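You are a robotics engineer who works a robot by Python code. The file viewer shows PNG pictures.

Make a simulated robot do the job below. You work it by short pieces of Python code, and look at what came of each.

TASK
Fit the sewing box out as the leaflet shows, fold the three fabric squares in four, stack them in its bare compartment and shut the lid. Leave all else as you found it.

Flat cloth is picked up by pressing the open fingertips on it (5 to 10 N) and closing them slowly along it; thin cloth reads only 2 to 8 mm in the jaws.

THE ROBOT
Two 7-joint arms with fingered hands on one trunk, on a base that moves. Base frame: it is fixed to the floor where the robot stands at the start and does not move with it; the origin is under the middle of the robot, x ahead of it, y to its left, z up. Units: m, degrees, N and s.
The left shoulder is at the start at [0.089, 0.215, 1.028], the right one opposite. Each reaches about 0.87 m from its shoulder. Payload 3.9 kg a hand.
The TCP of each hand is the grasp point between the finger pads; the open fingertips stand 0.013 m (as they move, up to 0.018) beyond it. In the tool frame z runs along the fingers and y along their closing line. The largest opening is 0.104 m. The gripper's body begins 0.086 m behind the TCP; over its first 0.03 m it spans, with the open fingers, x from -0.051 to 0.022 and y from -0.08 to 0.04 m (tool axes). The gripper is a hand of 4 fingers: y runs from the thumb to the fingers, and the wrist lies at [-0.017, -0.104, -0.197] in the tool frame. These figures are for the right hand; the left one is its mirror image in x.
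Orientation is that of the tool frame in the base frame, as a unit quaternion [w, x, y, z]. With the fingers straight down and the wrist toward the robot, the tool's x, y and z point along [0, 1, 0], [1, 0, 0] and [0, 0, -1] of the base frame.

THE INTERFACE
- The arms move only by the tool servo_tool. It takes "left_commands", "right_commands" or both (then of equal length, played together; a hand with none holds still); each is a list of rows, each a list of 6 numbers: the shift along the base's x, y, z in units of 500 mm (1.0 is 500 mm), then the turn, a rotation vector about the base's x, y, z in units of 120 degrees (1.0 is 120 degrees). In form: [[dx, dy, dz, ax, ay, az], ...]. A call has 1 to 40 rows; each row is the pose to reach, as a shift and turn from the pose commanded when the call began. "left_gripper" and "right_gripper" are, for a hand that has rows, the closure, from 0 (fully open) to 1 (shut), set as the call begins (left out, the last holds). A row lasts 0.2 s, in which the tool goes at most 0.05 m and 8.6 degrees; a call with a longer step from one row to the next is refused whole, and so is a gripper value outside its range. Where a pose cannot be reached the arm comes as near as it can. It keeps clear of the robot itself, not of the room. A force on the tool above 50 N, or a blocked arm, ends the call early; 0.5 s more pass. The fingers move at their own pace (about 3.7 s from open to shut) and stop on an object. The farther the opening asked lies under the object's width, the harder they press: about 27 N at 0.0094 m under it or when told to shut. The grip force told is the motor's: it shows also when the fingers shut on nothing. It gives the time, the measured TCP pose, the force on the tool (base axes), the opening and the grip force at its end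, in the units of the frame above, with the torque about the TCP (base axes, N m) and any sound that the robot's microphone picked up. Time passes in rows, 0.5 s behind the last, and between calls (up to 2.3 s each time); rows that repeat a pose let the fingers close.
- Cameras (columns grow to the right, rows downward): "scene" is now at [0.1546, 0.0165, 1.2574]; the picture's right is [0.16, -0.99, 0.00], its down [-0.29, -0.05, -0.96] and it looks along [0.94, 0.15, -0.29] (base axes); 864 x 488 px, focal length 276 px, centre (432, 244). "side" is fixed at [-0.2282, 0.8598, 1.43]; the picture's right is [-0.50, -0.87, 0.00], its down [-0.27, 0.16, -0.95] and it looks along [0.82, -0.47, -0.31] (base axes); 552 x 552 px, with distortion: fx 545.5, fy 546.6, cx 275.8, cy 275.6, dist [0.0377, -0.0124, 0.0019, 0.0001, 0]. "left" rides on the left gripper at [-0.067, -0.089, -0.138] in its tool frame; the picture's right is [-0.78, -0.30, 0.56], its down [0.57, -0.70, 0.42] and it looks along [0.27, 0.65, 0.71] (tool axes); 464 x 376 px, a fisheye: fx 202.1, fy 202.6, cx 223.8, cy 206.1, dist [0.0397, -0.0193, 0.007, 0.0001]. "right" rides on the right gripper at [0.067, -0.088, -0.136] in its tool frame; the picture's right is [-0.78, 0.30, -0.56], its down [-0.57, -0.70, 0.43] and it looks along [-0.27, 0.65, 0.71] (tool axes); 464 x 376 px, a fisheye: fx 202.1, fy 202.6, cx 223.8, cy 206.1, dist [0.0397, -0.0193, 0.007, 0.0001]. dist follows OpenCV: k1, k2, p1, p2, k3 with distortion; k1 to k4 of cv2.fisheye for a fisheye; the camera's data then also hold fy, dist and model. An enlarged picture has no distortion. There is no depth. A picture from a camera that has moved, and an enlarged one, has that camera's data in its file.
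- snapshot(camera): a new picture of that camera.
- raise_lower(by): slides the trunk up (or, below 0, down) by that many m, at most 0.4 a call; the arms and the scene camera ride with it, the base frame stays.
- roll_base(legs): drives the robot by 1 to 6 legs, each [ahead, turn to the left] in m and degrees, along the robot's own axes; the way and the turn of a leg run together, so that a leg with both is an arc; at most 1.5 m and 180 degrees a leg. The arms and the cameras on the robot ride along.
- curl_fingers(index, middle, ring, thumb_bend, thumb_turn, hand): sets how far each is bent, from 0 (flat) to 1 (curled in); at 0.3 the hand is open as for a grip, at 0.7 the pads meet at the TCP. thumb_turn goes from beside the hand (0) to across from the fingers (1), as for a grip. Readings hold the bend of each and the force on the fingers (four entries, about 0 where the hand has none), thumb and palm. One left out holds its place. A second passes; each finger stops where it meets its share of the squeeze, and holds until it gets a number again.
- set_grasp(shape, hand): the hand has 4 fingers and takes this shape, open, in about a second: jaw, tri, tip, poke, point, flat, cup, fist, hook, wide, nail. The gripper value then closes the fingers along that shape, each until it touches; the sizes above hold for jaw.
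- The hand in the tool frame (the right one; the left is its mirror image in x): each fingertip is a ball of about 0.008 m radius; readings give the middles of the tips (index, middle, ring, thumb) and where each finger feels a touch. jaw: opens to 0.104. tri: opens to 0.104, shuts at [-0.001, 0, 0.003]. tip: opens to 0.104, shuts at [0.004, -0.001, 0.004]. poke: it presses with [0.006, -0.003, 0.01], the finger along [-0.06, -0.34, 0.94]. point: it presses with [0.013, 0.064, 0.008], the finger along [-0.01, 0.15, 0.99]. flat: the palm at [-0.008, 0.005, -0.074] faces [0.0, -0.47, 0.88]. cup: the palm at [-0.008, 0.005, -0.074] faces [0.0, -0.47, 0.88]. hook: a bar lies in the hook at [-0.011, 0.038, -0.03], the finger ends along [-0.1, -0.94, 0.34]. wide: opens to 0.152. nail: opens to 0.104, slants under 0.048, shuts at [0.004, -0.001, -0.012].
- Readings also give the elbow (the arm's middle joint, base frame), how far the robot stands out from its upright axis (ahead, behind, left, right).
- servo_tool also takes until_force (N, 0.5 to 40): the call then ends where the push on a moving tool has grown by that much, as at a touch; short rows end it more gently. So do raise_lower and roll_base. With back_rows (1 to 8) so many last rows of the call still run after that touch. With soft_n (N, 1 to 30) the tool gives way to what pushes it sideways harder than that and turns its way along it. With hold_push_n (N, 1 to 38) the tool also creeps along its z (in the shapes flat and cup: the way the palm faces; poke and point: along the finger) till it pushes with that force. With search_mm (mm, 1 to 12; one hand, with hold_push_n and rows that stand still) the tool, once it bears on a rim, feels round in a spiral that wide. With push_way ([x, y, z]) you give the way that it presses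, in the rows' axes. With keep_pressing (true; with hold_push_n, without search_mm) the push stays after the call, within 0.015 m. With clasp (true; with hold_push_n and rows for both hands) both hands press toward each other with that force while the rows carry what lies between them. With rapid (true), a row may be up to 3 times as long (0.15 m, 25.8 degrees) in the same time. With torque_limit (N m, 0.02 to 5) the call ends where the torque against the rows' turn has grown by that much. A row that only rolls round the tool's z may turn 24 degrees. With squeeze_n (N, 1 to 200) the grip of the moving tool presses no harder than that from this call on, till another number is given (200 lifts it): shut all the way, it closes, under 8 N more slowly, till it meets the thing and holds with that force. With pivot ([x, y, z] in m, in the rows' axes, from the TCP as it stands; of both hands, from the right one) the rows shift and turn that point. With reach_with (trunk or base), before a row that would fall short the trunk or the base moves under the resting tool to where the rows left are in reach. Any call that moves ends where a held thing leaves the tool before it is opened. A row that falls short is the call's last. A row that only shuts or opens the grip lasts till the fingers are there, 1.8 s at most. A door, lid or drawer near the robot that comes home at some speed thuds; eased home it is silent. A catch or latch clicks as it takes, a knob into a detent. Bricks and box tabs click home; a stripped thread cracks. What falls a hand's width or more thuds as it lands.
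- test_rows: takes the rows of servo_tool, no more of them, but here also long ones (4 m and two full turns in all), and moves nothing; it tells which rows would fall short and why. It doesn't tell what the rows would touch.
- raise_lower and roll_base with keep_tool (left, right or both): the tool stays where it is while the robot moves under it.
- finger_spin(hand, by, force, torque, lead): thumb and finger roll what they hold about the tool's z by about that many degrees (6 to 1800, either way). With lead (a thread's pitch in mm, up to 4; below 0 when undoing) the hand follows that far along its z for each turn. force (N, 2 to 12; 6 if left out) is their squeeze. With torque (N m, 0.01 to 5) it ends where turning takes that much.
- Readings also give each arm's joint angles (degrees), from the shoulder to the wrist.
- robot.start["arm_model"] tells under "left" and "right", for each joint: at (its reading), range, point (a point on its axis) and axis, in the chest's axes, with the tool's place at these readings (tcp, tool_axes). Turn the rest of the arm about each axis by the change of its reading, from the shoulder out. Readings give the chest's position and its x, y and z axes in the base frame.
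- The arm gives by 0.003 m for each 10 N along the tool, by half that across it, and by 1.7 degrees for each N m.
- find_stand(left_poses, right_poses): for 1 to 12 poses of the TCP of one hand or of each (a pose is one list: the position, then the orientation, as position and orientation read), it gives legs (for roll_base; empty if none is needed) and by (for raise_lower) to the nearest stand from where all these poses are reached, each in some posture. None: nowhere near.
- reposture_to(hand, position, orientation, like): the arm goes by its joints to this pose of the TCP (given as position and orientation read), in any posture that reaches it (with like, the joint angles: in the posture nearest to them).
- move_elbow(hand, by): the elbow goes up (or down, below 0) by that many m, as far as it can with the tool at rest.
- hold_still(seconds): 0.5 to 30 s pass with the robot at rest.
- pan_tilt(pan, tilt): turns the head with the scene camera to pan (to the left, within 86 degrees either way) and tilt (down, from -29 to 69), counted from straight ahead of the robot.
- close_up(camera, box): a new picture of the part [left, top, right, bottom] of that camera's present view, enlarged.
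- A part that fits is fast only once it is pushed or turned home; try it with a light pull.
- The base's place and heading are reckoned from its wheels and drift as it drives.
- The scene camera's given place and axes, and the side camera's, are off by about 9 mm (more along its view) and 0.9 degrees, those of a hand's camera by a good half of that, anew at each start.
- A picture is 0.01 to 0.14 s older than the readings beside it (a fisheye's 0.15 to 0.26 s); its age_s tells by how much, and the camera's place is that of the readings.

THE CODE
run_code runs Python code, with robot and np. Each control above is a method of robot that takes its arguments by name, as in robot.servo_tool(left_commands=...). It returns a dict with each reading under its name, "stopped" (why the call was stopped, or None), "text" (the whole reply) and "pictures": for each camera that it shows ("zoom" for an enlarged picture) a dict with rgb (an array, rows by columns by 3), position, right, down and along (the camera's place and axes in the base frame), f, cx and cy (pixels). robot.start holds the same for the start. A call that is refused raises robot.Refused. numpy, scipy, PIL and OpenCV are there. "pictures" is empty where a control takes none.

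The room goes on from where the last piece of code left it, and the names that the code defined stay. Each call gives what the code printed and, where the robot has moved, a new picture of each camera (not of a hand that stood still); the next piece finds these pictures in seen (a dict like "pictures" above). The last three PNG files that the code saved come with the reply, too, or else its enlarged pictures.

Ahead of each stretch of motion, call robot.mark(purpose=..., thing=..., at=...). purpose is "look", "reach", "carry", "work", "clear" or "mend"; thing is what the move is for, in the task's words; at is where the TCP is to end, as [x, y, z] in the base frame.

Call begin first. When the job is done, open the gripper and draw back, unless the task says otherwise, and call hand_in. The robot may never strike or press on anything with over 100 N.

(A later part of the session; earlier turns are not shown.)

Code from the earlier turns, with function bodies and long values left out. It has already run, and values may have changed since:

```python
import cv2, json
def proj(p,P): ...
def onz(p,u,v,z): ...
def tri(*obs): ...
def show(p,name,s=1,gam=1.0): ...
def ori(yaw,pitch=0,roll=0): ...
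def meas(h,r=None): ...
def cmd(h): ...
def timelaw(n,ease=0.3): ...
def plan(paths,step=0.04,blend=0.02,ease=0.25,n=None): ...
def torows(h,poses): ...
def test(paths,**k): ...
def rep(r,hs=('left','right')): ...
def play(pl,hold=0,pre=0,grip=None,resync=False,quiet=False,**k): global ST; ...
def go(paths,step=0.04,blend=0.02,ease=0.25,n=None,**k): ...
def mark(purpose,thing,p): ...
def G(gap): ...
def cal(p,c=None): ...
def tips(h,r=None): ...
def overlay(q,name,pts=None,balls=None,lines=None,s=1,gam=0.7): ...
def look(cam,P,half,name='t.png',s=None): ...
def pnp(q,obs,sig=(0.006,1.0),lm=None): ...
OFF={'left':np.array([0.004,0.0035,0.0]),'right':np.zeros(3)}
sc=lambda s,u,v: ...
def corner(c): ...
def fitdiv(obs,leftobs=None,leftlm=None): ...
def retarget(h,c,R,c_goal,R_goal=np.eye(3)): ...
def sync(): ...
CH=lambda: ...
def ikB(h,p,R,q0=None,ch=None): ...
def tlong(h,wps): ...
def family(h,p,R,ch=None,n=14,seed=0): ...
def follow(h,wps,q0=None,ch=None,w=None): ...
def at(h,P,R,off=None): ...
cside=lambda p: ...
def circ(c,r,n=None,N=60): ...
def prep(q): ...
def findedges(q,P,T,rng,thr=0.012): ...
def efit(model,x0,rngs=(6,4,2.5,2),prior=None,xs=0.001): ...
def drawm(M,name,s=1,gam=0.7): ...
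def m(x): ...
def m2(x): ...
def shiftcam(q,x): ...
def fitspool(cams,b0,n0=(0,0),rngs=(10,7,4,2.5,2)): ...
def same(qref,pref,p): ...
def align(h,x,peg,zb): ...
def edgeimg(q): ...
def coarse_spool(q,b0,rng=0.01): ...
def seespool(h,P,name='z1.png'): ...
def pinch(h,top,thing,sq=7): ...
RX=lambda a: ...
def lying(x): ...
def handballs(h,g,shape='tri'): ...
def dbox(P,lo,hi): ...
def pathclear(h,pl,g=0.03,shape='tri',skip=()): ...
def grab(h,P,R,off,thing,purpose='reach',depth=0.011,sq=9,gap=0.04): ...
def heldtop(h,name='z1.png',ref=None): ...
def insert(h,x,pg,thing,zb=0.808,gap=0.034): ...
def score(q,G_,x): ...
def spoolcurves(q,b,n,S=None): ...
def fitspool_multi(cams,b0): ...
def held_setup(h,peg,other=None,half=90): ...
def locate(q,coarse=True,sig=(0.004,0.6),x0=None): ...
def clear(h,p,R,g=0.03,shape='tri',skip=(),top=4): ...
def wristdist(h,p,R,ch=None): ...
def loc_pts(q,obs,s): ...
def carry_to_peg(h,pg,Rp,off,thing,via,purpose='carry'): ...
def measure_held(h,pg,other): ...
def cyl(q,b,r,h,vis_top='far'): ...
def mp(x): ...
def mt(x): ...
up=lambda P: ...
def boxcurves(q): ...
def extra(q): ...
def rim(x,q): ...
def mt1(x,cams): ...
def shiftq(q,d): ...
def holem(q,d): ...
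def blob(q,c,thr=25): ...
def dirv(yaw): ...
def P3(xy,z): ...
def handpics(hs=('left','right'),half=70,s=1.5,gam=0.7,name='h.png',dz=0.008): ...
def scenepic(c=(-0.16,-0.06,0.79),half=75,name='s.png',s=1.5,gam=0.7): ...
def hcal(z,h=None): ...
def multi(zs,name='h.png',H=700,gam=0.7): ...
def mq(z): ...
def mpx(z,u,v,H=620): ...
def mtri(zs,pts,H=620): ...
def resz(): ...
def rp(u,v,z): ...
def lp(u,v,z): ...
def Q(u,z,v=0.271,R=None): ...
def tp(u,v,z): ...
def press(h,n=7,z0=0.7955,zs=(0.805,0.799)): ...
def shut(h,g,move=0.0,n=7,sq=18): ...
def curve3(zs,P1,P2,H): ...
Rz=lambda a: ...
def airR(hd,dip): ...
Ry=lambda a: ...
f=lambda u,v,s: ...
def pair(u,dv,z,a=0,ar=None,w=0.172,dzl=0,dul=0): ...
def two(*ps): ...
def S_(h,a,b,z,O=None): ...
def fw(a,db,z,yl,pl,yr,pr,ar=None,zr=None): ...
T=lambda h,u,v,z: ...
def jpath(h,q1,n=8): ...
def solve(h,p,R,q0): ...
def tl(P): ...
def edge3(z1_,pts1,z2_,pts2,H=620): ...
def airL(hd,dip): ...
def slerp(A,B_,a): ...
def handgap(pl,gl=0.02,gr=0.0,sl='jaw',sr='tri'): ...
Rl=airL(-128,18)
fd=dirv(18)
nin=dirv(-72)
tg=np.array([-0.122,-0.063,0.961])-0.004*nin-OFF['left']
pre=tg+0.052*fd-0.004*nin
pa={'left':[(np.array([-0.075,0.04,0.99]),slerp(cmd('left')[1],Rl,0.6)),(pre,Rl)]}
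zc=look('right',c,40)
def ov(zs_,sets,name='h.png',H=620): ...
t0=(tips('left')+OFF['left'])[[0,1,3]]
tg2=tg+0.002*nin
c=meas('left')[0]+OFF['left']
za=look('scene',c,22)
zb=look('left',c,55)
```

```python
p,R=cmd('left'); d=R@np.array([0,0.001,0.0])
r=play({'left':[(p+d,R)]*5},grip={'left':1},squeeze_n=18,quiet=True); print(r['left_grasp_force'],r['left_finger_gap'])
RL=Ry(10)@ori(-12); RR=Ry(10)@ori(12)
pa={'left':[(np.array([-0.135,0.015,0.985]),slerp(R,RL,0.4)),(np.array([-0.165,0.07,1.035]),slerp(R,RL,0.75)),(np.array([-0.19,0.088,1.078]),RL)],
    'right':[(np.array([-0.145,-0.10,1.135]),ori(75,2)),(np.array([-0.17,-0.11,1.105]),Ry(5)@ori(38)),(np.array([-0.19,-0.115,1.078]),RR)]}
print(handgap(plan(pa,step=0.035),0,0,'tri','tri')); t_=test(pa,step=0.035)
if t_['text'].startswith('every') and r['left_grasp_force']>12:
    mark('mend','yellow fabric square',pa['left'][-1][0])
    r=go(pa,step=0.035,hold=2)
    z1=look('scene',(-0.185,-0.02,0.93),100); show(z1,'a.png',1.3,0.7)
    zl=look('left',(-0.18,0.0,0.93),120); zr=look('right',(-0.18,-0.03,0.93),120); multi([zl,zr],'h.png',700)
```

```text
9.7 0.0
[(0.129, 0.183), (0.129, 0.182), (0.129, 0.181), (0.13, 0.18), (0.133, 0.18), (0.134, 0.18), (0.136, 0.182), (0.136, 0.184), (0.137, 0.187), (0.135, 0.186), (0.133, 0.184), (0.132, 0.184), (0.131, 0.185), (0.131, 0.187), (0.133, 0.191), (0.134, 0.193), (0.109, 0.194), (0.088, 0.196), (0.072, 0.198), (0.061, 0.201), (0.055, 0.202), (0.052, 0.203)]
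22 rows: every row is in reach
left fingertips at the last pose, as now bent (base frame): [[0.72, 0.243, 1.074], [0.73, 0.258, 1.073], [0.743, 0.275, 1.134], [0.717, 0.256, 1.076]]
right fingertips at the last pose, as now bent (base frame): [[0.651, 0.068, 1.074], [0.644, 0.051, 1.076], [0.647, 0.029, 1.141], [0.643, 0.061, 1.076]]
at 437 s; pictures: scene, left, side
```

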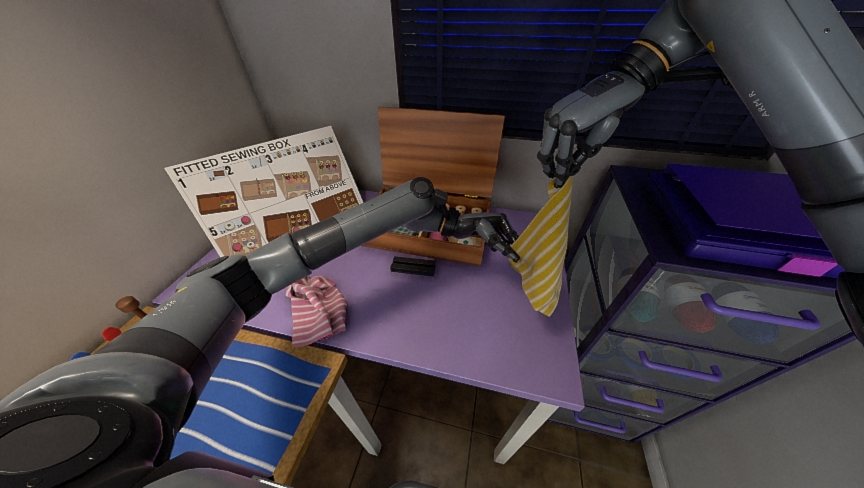

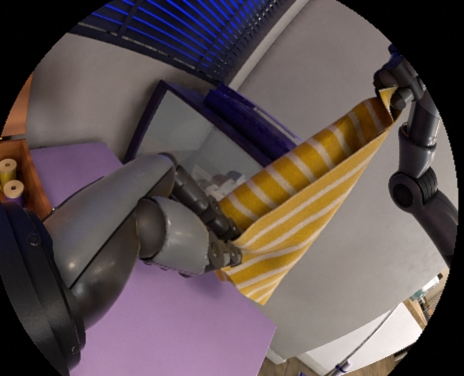

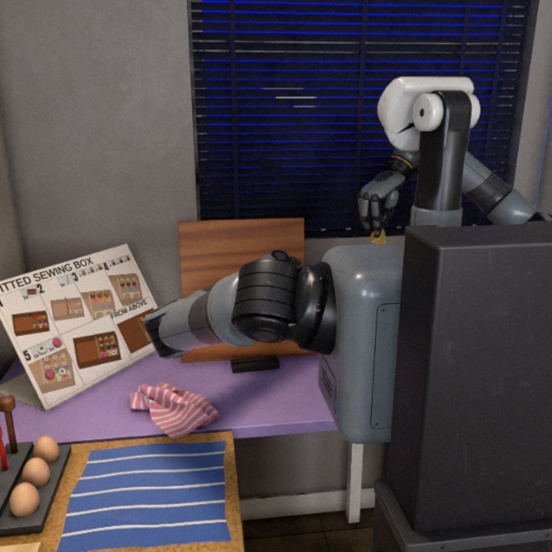

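```python
RL=Ry(10)@ori(-15); RR=Ry(10)@ori(15); R=cmd('left')[1]
pa={'left':[(np.array([-0.135,0.015,0.985]),slerp(R,RL,0.4)),(np.array([-0.165,0.07,1.035]),slerp(R,RL,0.75)),(np.array([-0.19,0.086,1.078]),RL)],
    'right':[(np.array([-0.145,-0.10,1.135]),ori(75,2)),(np.array([-0.17,-0.11,1.105]),Ry(5)@ori(38)),(np.array([-0.19,-0.112,1.078]),RR)]}
mark('mend','yellow fabric square',pa['left'][-1][0])
r=go(pa,step=0.035,hold=2)
z1=look('scene',(-0.185,-0.02,0.93),105); show(z1,'a.png',1.3,0.7)
zl=look('left',(-0.18,0.0,0.93),120); zr=look('right',(-0.18,-0.03,0.93),120); multi([zl,zr],'h.png',700)
```

```text
t 443.4 stopped None chest [-0.6695 -0.0109  1.1547]
  left p [-0.1908  0.0861  1.0778] yaw -15.3 z [-0.178 -0.002 -0.984] off [-0.8  0.1 -0.2] F [-0.2 -0.2 -0.3] gap 0.0 grip 17.7 ff [0.0, 0.0, 0.0, 0.1, 0.1, 0.1] 
    q [81.8, 75.9, -58.4, 133.5, 85.6, -78.7, 63.4] elbow [-0.41  0.44  1.23]
  right p [-0.1903 -0.1118  1.0784] yaw 15.3 z [-0.17  -0.002 -0.985] off [-0.3  0.2  0.4] F [ 0.2 -0.1  0.4] gap 0.0 grip 17.6 ff [0.1, 0.1, 0.0, 0.1, 0.0, 0.0] 
    q [65.8, 72.0, -41.2, 134.5, 81.0, -88.4, 62.3] elbow [-0.4  -0.46  1.18]
  >> left_mean force: [-0.18, -0.05, -0.29]
  >> right_mean force: [0.16, -0.37, 0.36]
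  >> left joints allow a turn about the tool's z of: [210.0, -150.0]
  >> right joints allow a turn about the tool's z of: [150.0, -210.0]
at 444 s; pictures: scene, right, left, side, a.png, h.png
```

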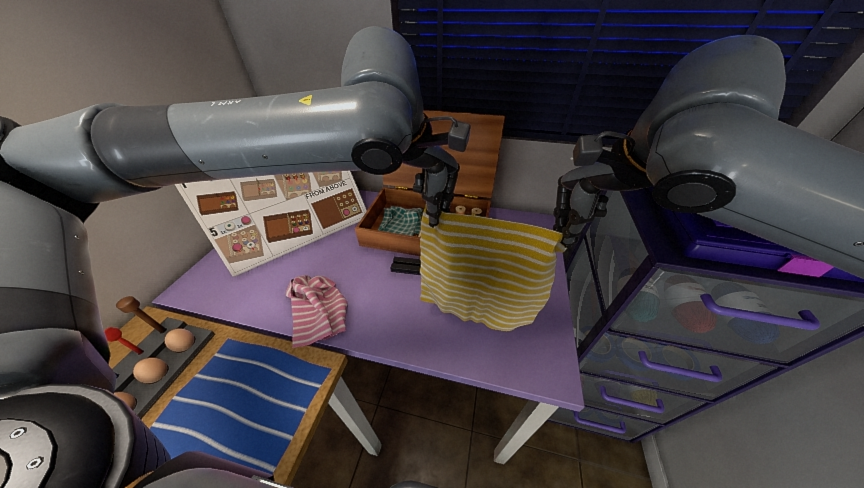

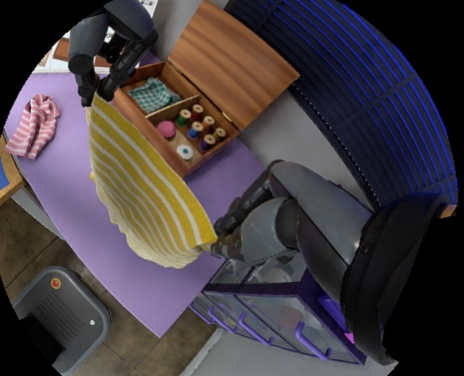

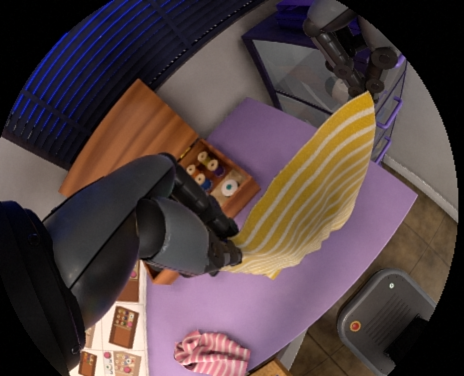

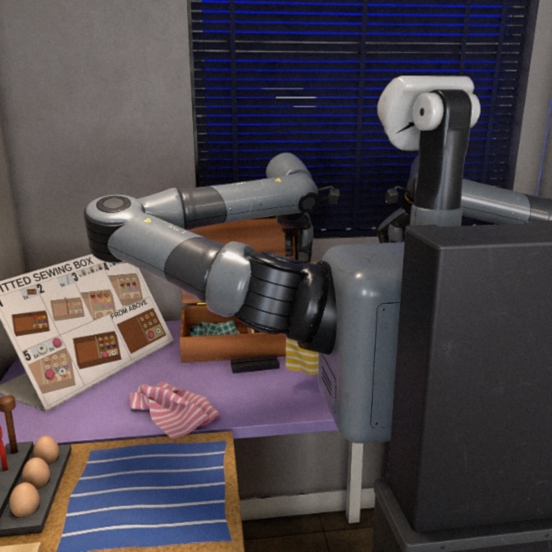

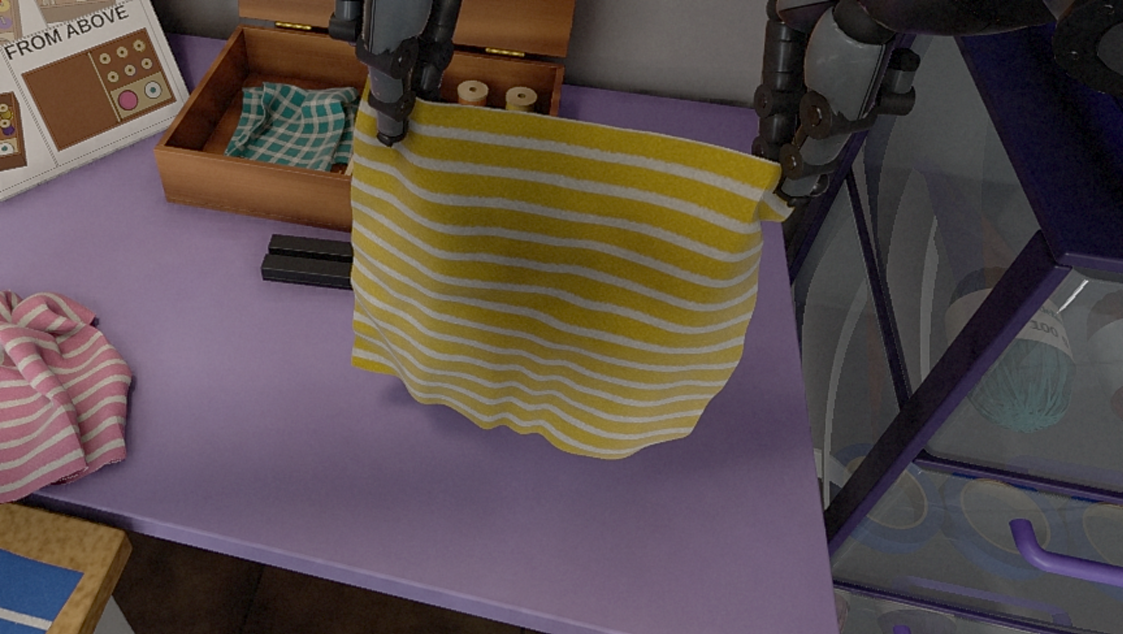

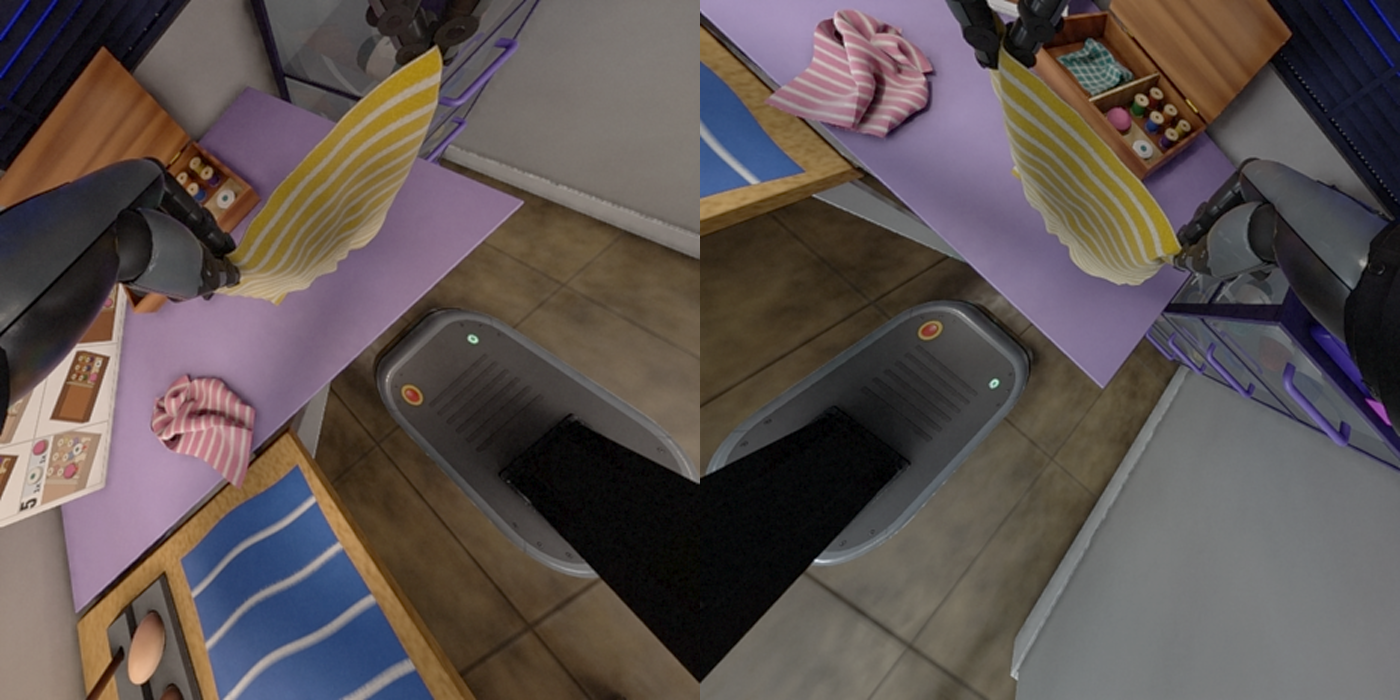

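```python
def pair(u,vc,z,a=0,w=0.215,yl=-15,yr=15,du=0,dz=0):
    return {'left':(np.array([u+du/2,vc+w/2,z+dz/2]),Ry(a)@ori(yl)),'right':(np.array([u-du/2,vc-w/2,z-dz/2]),Ry(a)@ori(yr))}
pa=two(pair(-0.245,0.0,1.078,20))
print([wristdist(h,*pa[h][-1]) for h in pa]); t_=test(pa,step=0.015)
mark('work','yellow fabric square',pa['left'][-1][0])
r=go(pa,step=0.015,hold=2)
```

```text
[np.float64(0.33376270296487864), np.float64(0.33696655175380125)]
5 rows: every row is in reach
left fingertips at the last pose, as now bent (base frame): [[0.676, 0.281, 1.074], [0.685, 0.297, 1.073], [0.713, 0.307, 1.137], [0.673, 0.294, 1.077]]
right fingertips at the last pose, as now bent (base frame): [[0.602, 0.096, 1.073], [0.595, 0.079, 1.076], [0.611, 0.052, 1.137], [0.594, 0.089, 1.077]]
t 445.5 stopped None chest [-0.6695 -0.0109  1.1534]
  left p [-0.2454  0.107   1.0783] yaw -15.9 z [-0.34  -0.001 -0.94 ] off [-0.4 -0.5  0.3] F [ 0.  -0.9  0. ] gap 0.0 grip 18.2 ff [0.0, 0.0, 0.0, 0.0, 0.0, 0.0] 
    q [82.7, 82.7, -55.2, 137.2, 100.9, -81.3, 61.7] elbow [-0.44  0.45  1.24]
  right p [-0.2452 -0.1072  1.0784] yaw 16.1 z [-0.344 -0.007 -0.939] off [-0.2  0.3  0.4] F [0.5 0.7 0.3] gap 0.0 grip 17.3 ff [0.1, 0.0, 0.1, 0.1, 0.0, 0.1] 
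    q [66.6, 72.5, -37.5, 136.9, 94.5, -93.6, 66.3] elbow [-0.4  -0.46  1.18]
  >> left_mean force: [-0.49, -0.76, -0.13]
  >> right_mean force: [0.8, 0.54, 0.28]
  >> left joints allow a turn about the tool's z of: [160.0, -140.0]
  >> right joints allow a turn about the tool's z of: [140.0, -160.0]
at 446 s; pictures: scene, right, left, side
```

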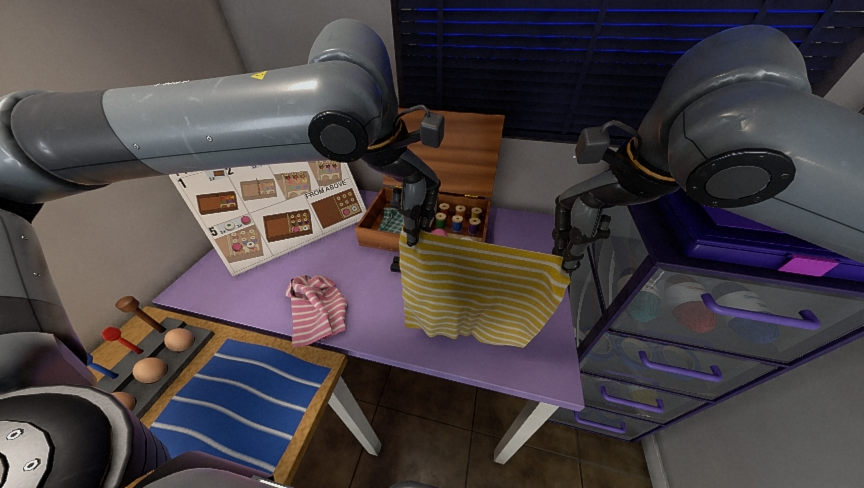

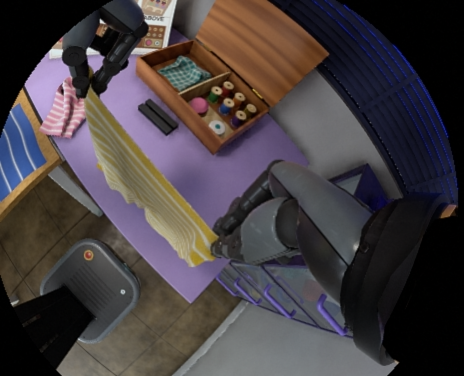

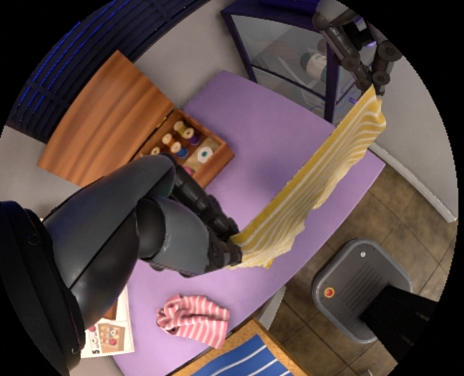

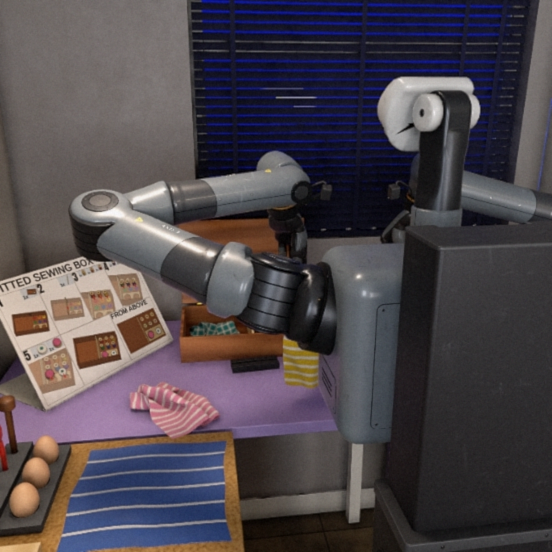

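```python
z1=look('scene',(-0.24,0.0,0.94),125); show(z1,'a.png',1.3,0.7)
zl=look('left',(-0.23,-0.03,0.92),75); zr=look('right',(-0.23,0.02,0.92),75); zs=look('side',(-0.22,0.08,0.86),50); multi([zl,zr,zs],'h.png',620)
```

```text
at 448 s; pictures: a.png, h.png
```

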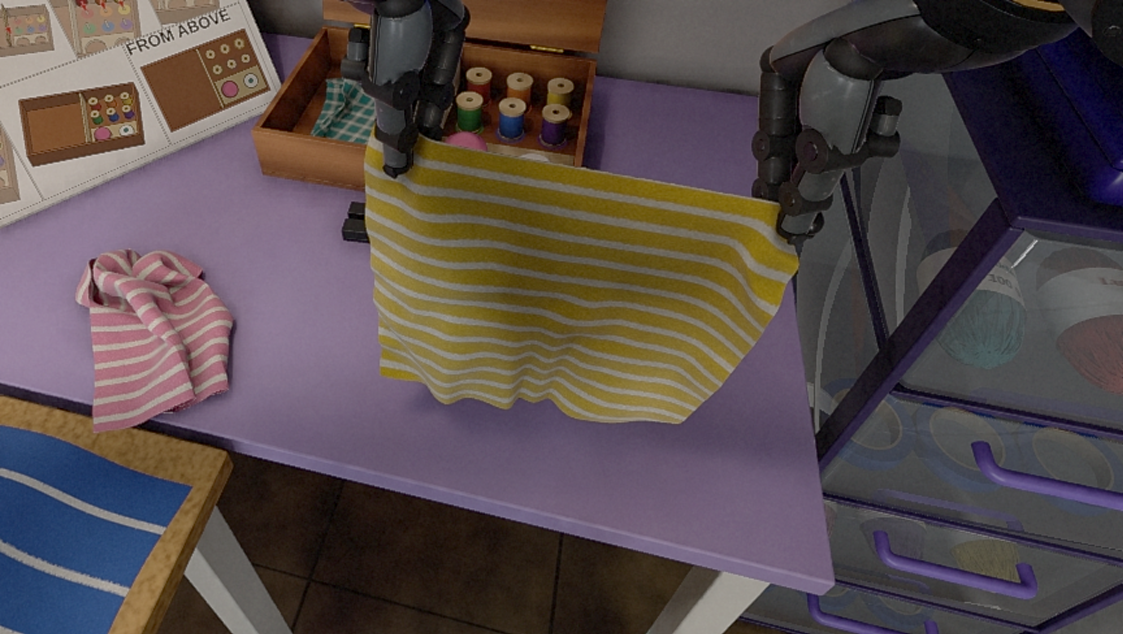

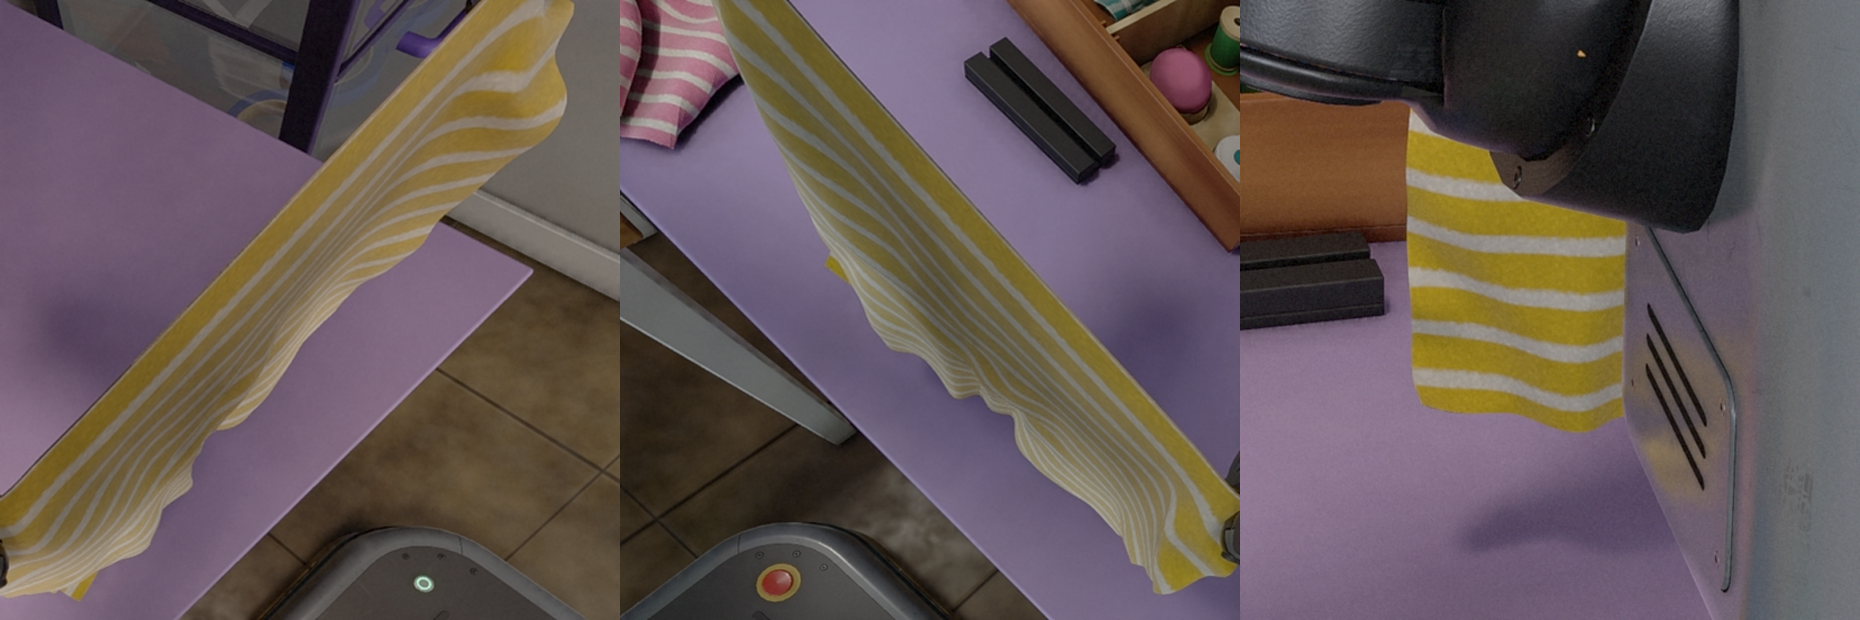

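```python
qs=cal(z1)
print(tri((qs,*f(381,376,1.3)),(mq(zs),*mpx(zs,1418,408)),(mq(zr),*mpx(zr,827,263))), tri((qs,*f(682,423,1.3)),(mq(zr),*mpx(zr,1155,590))))
pa=two(pair(-0.247,0.0,1.03,20,w=0.216),pair(-0.175,-0.012,0.975,12,w=0.216),pair(-0.11,-0.028,0.955,4,w=0.216),pair(-0.07,-0.035,0.925,0,w=0.216))
for h in pa: print([round(wristdist(h,*w),3) for w in pa[h]]); pathclear(h,plan(pa)[h],g=0.0); follow(h,pa[h])
```

```text
(array([-0.261 ,  0.1371,  0.8434]), array([0.0017, 0.0008, 0.0023])) (array([-0.2573, -0.1206,  0.864 ]), array([0.021, 0.021]))
[np.float64(0.317), np.float64(0.351), np.float64(0.388), np.float64(0.417)]
{'front': (86, 17, 8), 'rwall': (103, 14, 8), 'div': (121, 19, 8), 'holder': (128, 16, 8), 'table': (181, 16, 4), 'leaflet': (350, 19, 8)}
    [-0.25  0.11  1.07] [ 82.  83. -56. 138.  99. -80.  62.] 0.0 elbow [-0.44  0.45  1.24]
    [-0.2   0.1   0.99] [ 74.  77. -66. 135.  78. -72.  64.] 0.0 elbow [-0.42  0.45  1.2 ]
    [-0.1   0.08  0.95] [ 71.  64. -73. 121.  56. -65.  64.] 0.0 elbow [-0.38  0.42  1.16]
    [-0.07  0.07  0.92] [ 69.  60. -75. 115.  49. -61.  65.] 0.0 elbow [-0.37  0.4   1.15]
[np.float64(0.32), np.float64(0.35), np.float64(0.384), np.float64(0.412)]
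{'drawers': (130, 10, 8), 'table': (134, 0, 8), 'front': (153, 14, 8), 'rwall': (153, 14, 8), 'leaflet': (554, 15, 8)}
    [-0.25 -0.11  1.07] [ 65.  73. -38. 138.  93. -92.  66.] 0.0 elbow [-0.4  -0.46  1.18]
    [-0.2  -0.12  0.99] [ 57.  72. -48. 136.  73. -82.  62.] 0.0 elbow [-0.41 -0.46  1.15]
    [-0.1  -0.14  0.95] [ 53.  67. -54. 124.  54. -70.  56.] 0.0 elbow [-0.4  -0.46  1.12]
    [-0.07 -0.14  0.92] [ 52.  65. -57. 118.  48. -65.  54.] 0.0 elbow [-0.4  -0.45  1.11]
at 448 s; pictures: none, as the robot has not moved
```

```python
pa=two(pair(-0.247,0.0,1.02,20,w=0.216),pair(-0.175,-0.012,0.968,12,w=0.216),pair(-0.10,-0.028,0.948,4,w=0.216),pair(-0.055,-0.035,0.92,0,w=0.216))
mark('work','yellow fabric square',pa['left'][-1][0])
r=go(pa,step=0.018,blend=0.015,hold=1)
z1=look('scene',(-0.13,-0.03,0.83),80); show(z1,'a.png',1.3,0.7)
zl=look('left',(-0.14,-0.03,0.80),100); zr=look('right',(-0.14,-0.03,0.80),100); multi([zl,zr],'h.png',700)
```

```text
t 452.6 stopped None chest [-0.6694 -0.0109  1.1534]
  left p [-0.0554  0.0722  0.9202] yaw -15.1 z [-0.003 -0.003 -1.   ] off [-0.4 -0.8  0.2] F [-0.2 -2.2 -0.1] gap 0.0 grip 17.7 ff [0.0, 0.0, 0.0, 0.1, 0.0, 0.0] 
    q [69.7, 58.3, -75.4, 111.4, 50.0, -59.7, 63.0] elbow [-0.36  0.4   1.14]
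  right p [-0.055  -0.1424  0.92  ] yaw 15.1 z [-0.004 -0.004 -1.   ] off [-0.   0.6  0. ] F [-0.2  2.1  0.2] gap 0.0 grip 18.2 ff [0.1, 0.0, 0.0, 0.0, 0.1, 0.1] 
    q [53.0, 62.7, -57.6, 114.2, 48.8, -64.2, 52.6] elbow [-0.39 -0.44  1.1 ]
  >> left joints allow a turn about the tool's z of: [140.0, -130.0]
  >> right joints allow a turn about the tool's z of: [130.0, -200.0]
at 455 s; pictures: scene, right, left, side, a.png, h.png
```

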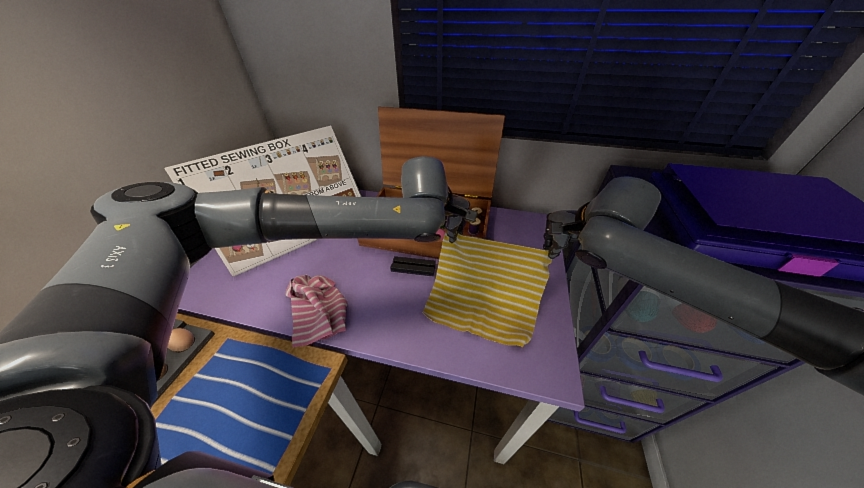

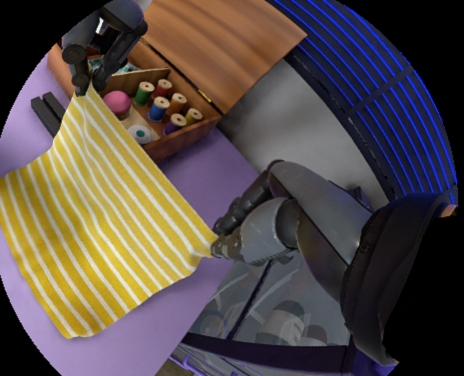

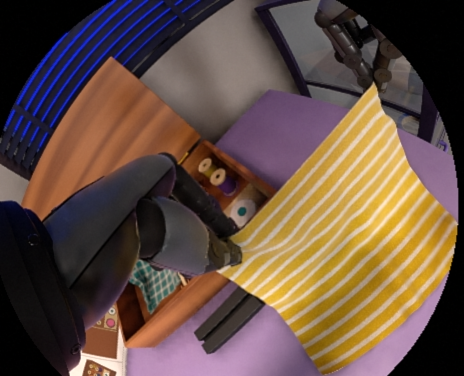

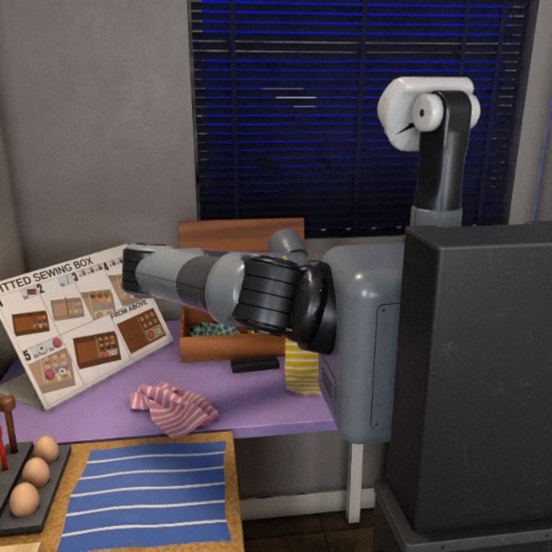

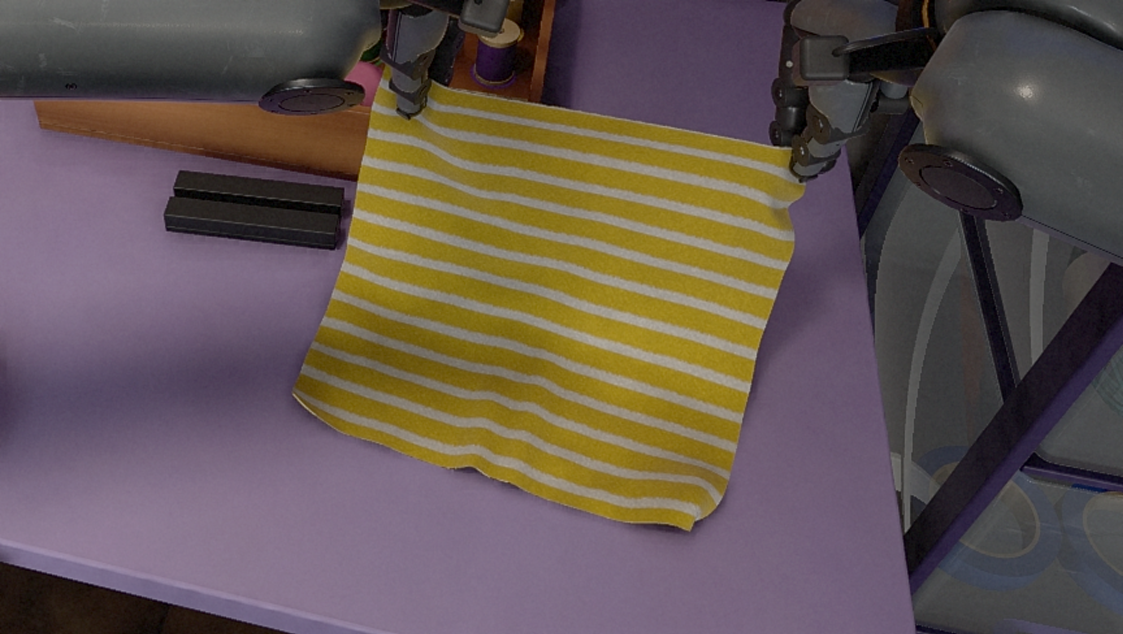

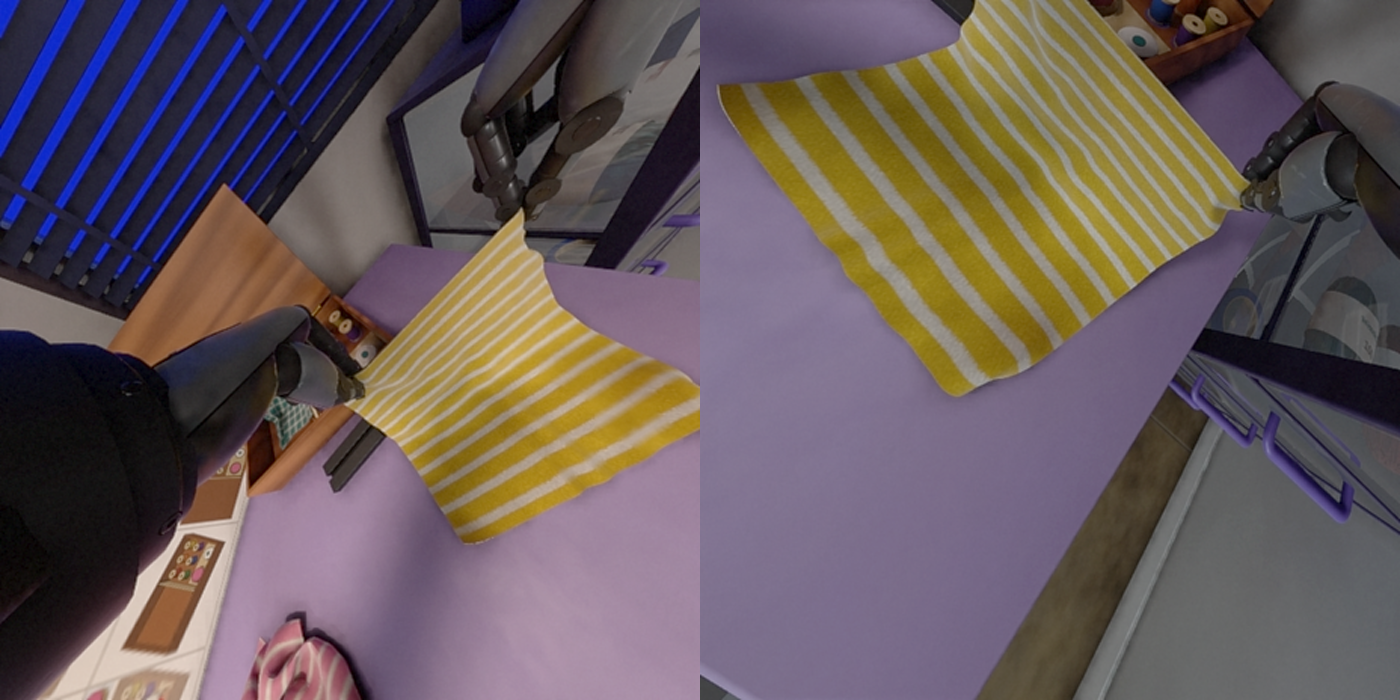

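```python
za=look('scene',(-0.21,-0.125,0.785),16); zb=look('right',(-0.21,-0.125,0.785),28); zc=look('scene',(-0.185,0.12,0.785),16); zd=look('left',(-0.185,0.12,0.785),30); multi([za,zb,zc,zd],'h.png',470,0.6)
pl_,pr_=meas('left')[0]+OFF['left'],meas('right')[0]+OFF['right']
ze=look('scene',pl_,16); zf=look('right',pl_,18); zg=look('scene',pr_,18); zh=look('left',pr_,18); multi([ze,zf,zg,zh],'g.png',470,0.55)
qs=cal(z1)
for p in [(293,395),(340,433),(450,469),(610,520),(691,531),(718,505),(735,440),(752,380),(318,330)]: print(p,onz(qs,*f(*p,1.3),0.781))
```

```text
(293, 395) [-0.1875  0.1206  0.781 ]
(340, 433) [-0.2062  0.0869  0.781 ]
(450, 469) [-0.2143  0.02    0.781 ]
(610, 520) [-0.2245 -0.071   0.781 ]
(691, 531) [-0.2208 -0.1145  0.781 ]
(718, 505) [-0.2017 -0.1291  0.781 ]
(735, 440) [-0.1577 -0.1394  0.781 ]
(752, 380) [-0.113  -0.1507  0.781 ]
(318, 330) [-0.1375  0.1174  0.781 ]
at 455 s; pictures: h.png, g.png
```

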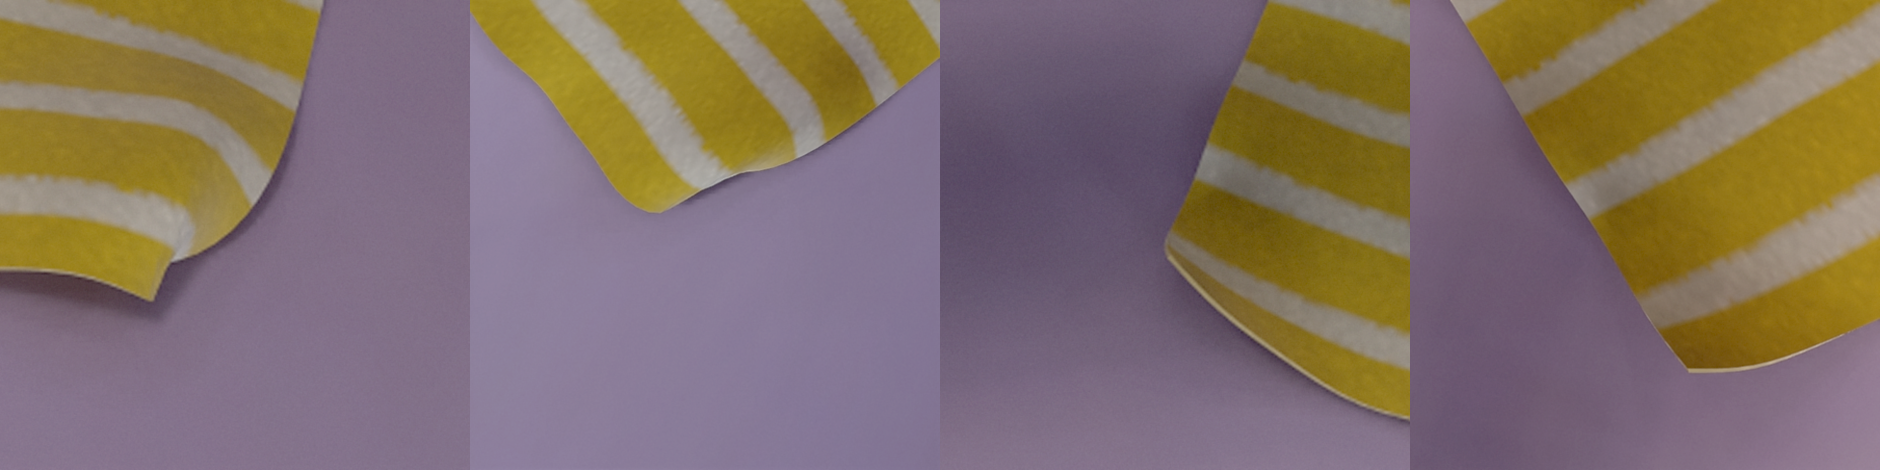

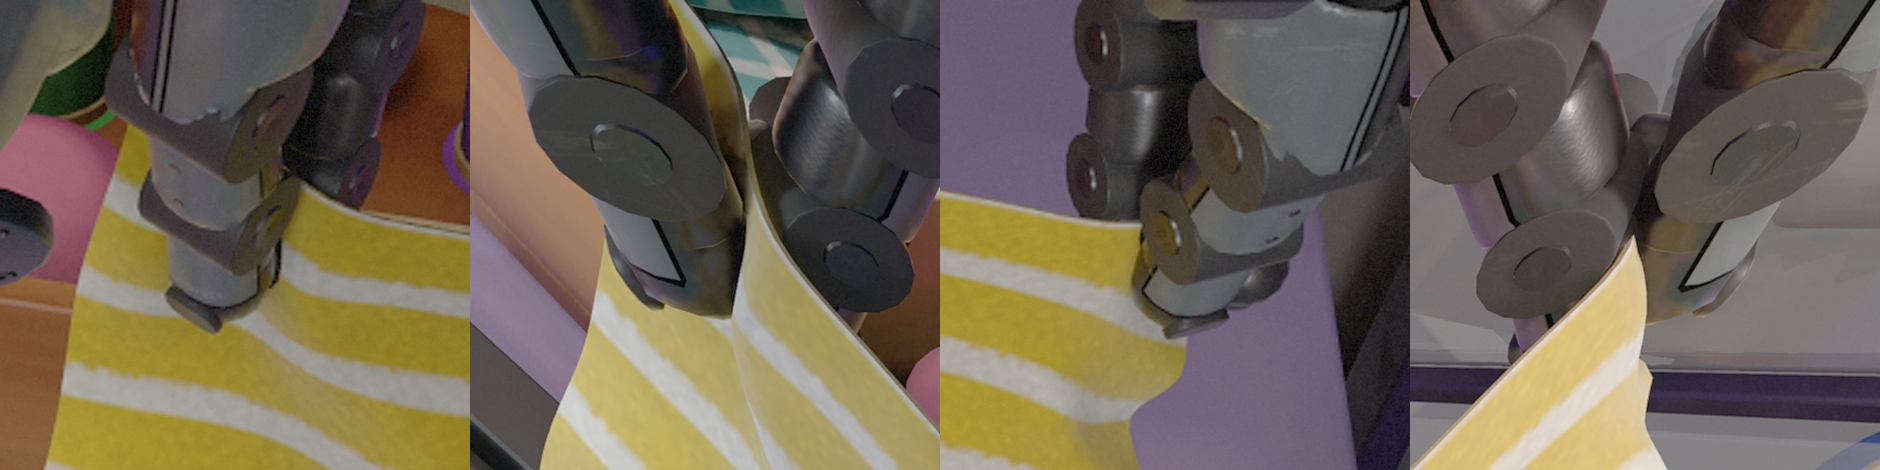

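```python
BLy=np.array([-0.20,0.125,0.78]); ev=np.array([0.113,0.9936,0]); eu=np.array([ev[1],-ev[0],0])
def fw(al,ar,z,pit,bl=-0.022,yl=-21,yr=9,w=0.2215):
    br=bl-np.sqrt(w*w-(al-ar)**2)
    return {'left':(S_('left',al,bl,z),ori(yl,pit)),'right':(S_('right',ar,br,z),ori(yr,pit))}
print([((meas(h)[0]+OFF[h]-BLy)@eu,(meas(h)[0]+OFF[h]-BLy)@ev) for h in('left','right')])
pa=two(fw(0.142,0.157,0.893,4,-0.028,-17,13),fw(0.095,0.098,0.872,14,-0.024,-19,11),fw(0.052,0.047,0.845,25),fw(0.030,0.022,0.826,32))
for h in pa: print(h,[round(wristdist(h,*w),3) for w in pa[h]]); pathclear(h,plan(pa,step=0.016)[h],g=0.0); follow(h,pa[h])
print(handgap(plan(pa,step=0.03),0,0,'tri','tri')); t_=test(pa,step=0.016)
```

```text
[(np.float64(0.1522159895220835), np.float64(-0.03182111883388683)), (np.float64(0.17664259847883026), np.float64(-0.25274806435995983))]
left [np.float64(0.416), np.float64(0.355), np.float64(0.322), np.float64(0.322)]
{'table': (32, 0, 15), 'front': (61, 17, 3), 'holder': (79, 16, 8), 'rwall': (85, 14, 2), 'div': (97, 19, 3), 'wood': (108, 11, 15)}
    [-0.06  0.07  0.91] [ 68.  59. -76. 113.  46. -58.  64.] 0.0 elbow [-0.37  0.4   1.14]
    [-0.13  0.09  0.86] [ 43.  68. -74. 126.   1. -47.  82.] 0.0 elbow [-0.45  0.45  1.08]
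    [-0.18  0.1   0.83] [ 21.  68. -69. 122. -40. -40. 102.] 0.0 elbow [-0.51  0.47  1.04]
right [np.float64(0.4), np.float64(0.329), np.float64(0.293), np.float64(0.296)]
{'table': (32, 0, 15), 'drawers': (123, 10, 2), 'front': (138, 14, 3), 'rwall': (138, 14, 3), 'leaflet': (544, 15, 3)}
    [-0.06 -0.14  0.91] [ 50.  63. -58. 116.  44. -63.  56.] 0.0 elbow [-0.4  -0.45  1.09]
    [-0.15 -0.12  0.86] [ 27.  65. -61. 131.  -2. -61.  80.] 0.0 elbow [-0.47 -0.47  1.04]
    [-0.21 -0.12  0.83] [ 11.  62. -67. 129. -42. -59.  97.] 0.0 elbow [-0.53 -0.47  1.  ]
[(0.078, 0.216), (0.08, 0.214), (0.086, 0.214), (0.091, 0.214), (0.096, 0.214), (0.1, 0.214), (0.104, 0.214), (0.107, 0.214), (0.108, 0.214)]
16 rows: every row is in reach
left fingertips at the last pose, as now bent (base frame): [[0.738, 0.243, 0.824], [0.749, 0.257, 0.823], [0.732, 0.299, 0.878], [0.737, 0.255, 0.819]]
right fingertips at the last pose, as now bent (base frame): [[0.638, 0.073, 0.824], [0.627, 0.057, 0.824], [0.587, 0.047, 0.878], [0.629, 0.067, 0.822]]
at 455 s; pictures: scene, side
```

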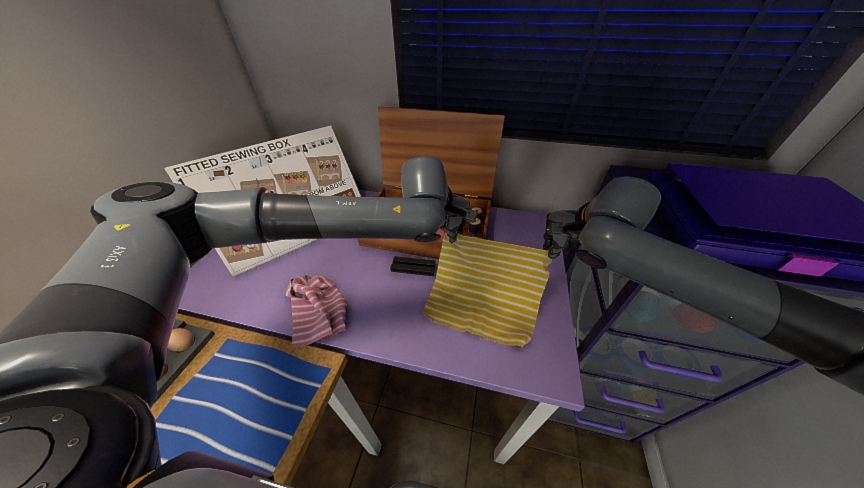

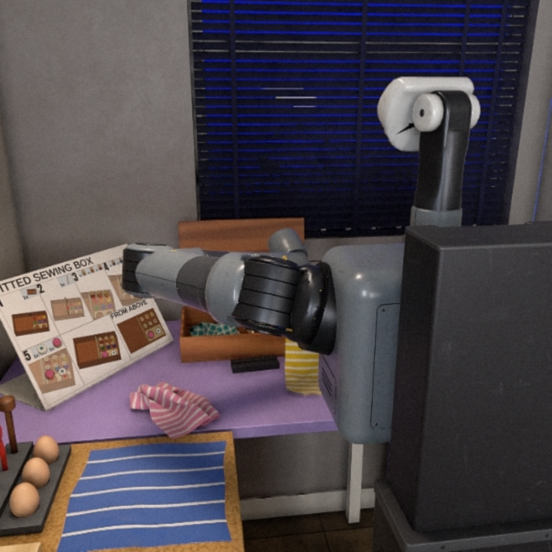

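```python
mark('work','yellow fabric square',pa['left'][-1][0])
r=go(pa,step=0.016,hold=1)
z1=look('scene',(-0.15,-0.01,0.80),68); show(z1,'a.png',1.5,0.7)
zl=look('left',(-0.18,0.03,0.79),100); zr=look('right',(-0.19,-0.06,0.79),100); multi([zl,zr],'h.png',800)
```

```text
t 458.7 stopped None chest [-0.6695 -0.0109  1.1531]
  left p [-0.1756  0.0956  0.8264] yaw -20.9 z [ 0.493 -0.184 -0.85 ] off [ 0.  -0.2  0.4] F [-0.3 -1.9  0.4] gap 0.0 grip 17.4 ff [0.0, 0.0, 0.1, 0.0, 0.0, 0.0] 
    q [22.4, 67.8, -69.8, 122.8, -39.8, -41.2, 101.9] elbow [-0.51  0.47  1.04]
  right p [-0.2078 -0.115   0.8255] yaw 8.9 z [ 0.522  0.082 -0.849] off [-0.1  0.5 -0.5] F [-0.4  2.  -0.1] gap 0.0 grip 18.4 ff [0.1, 0.0, 0.1, 0.0, 0.0, 0.0] 
    q [12.4, 62.1, -67.7, 128.6, -42.0, -60.0, 97.4] elbow [-0.53 -0.47  1.  ]
  >> left joints allow a turn about the tool's z of: [330.0, -130.0]
  >> right joints allow a turn about the tool's z of: [120.0, -240.0]
at 459 s; pictures: scene, right, left, side, a.png, h.png
```

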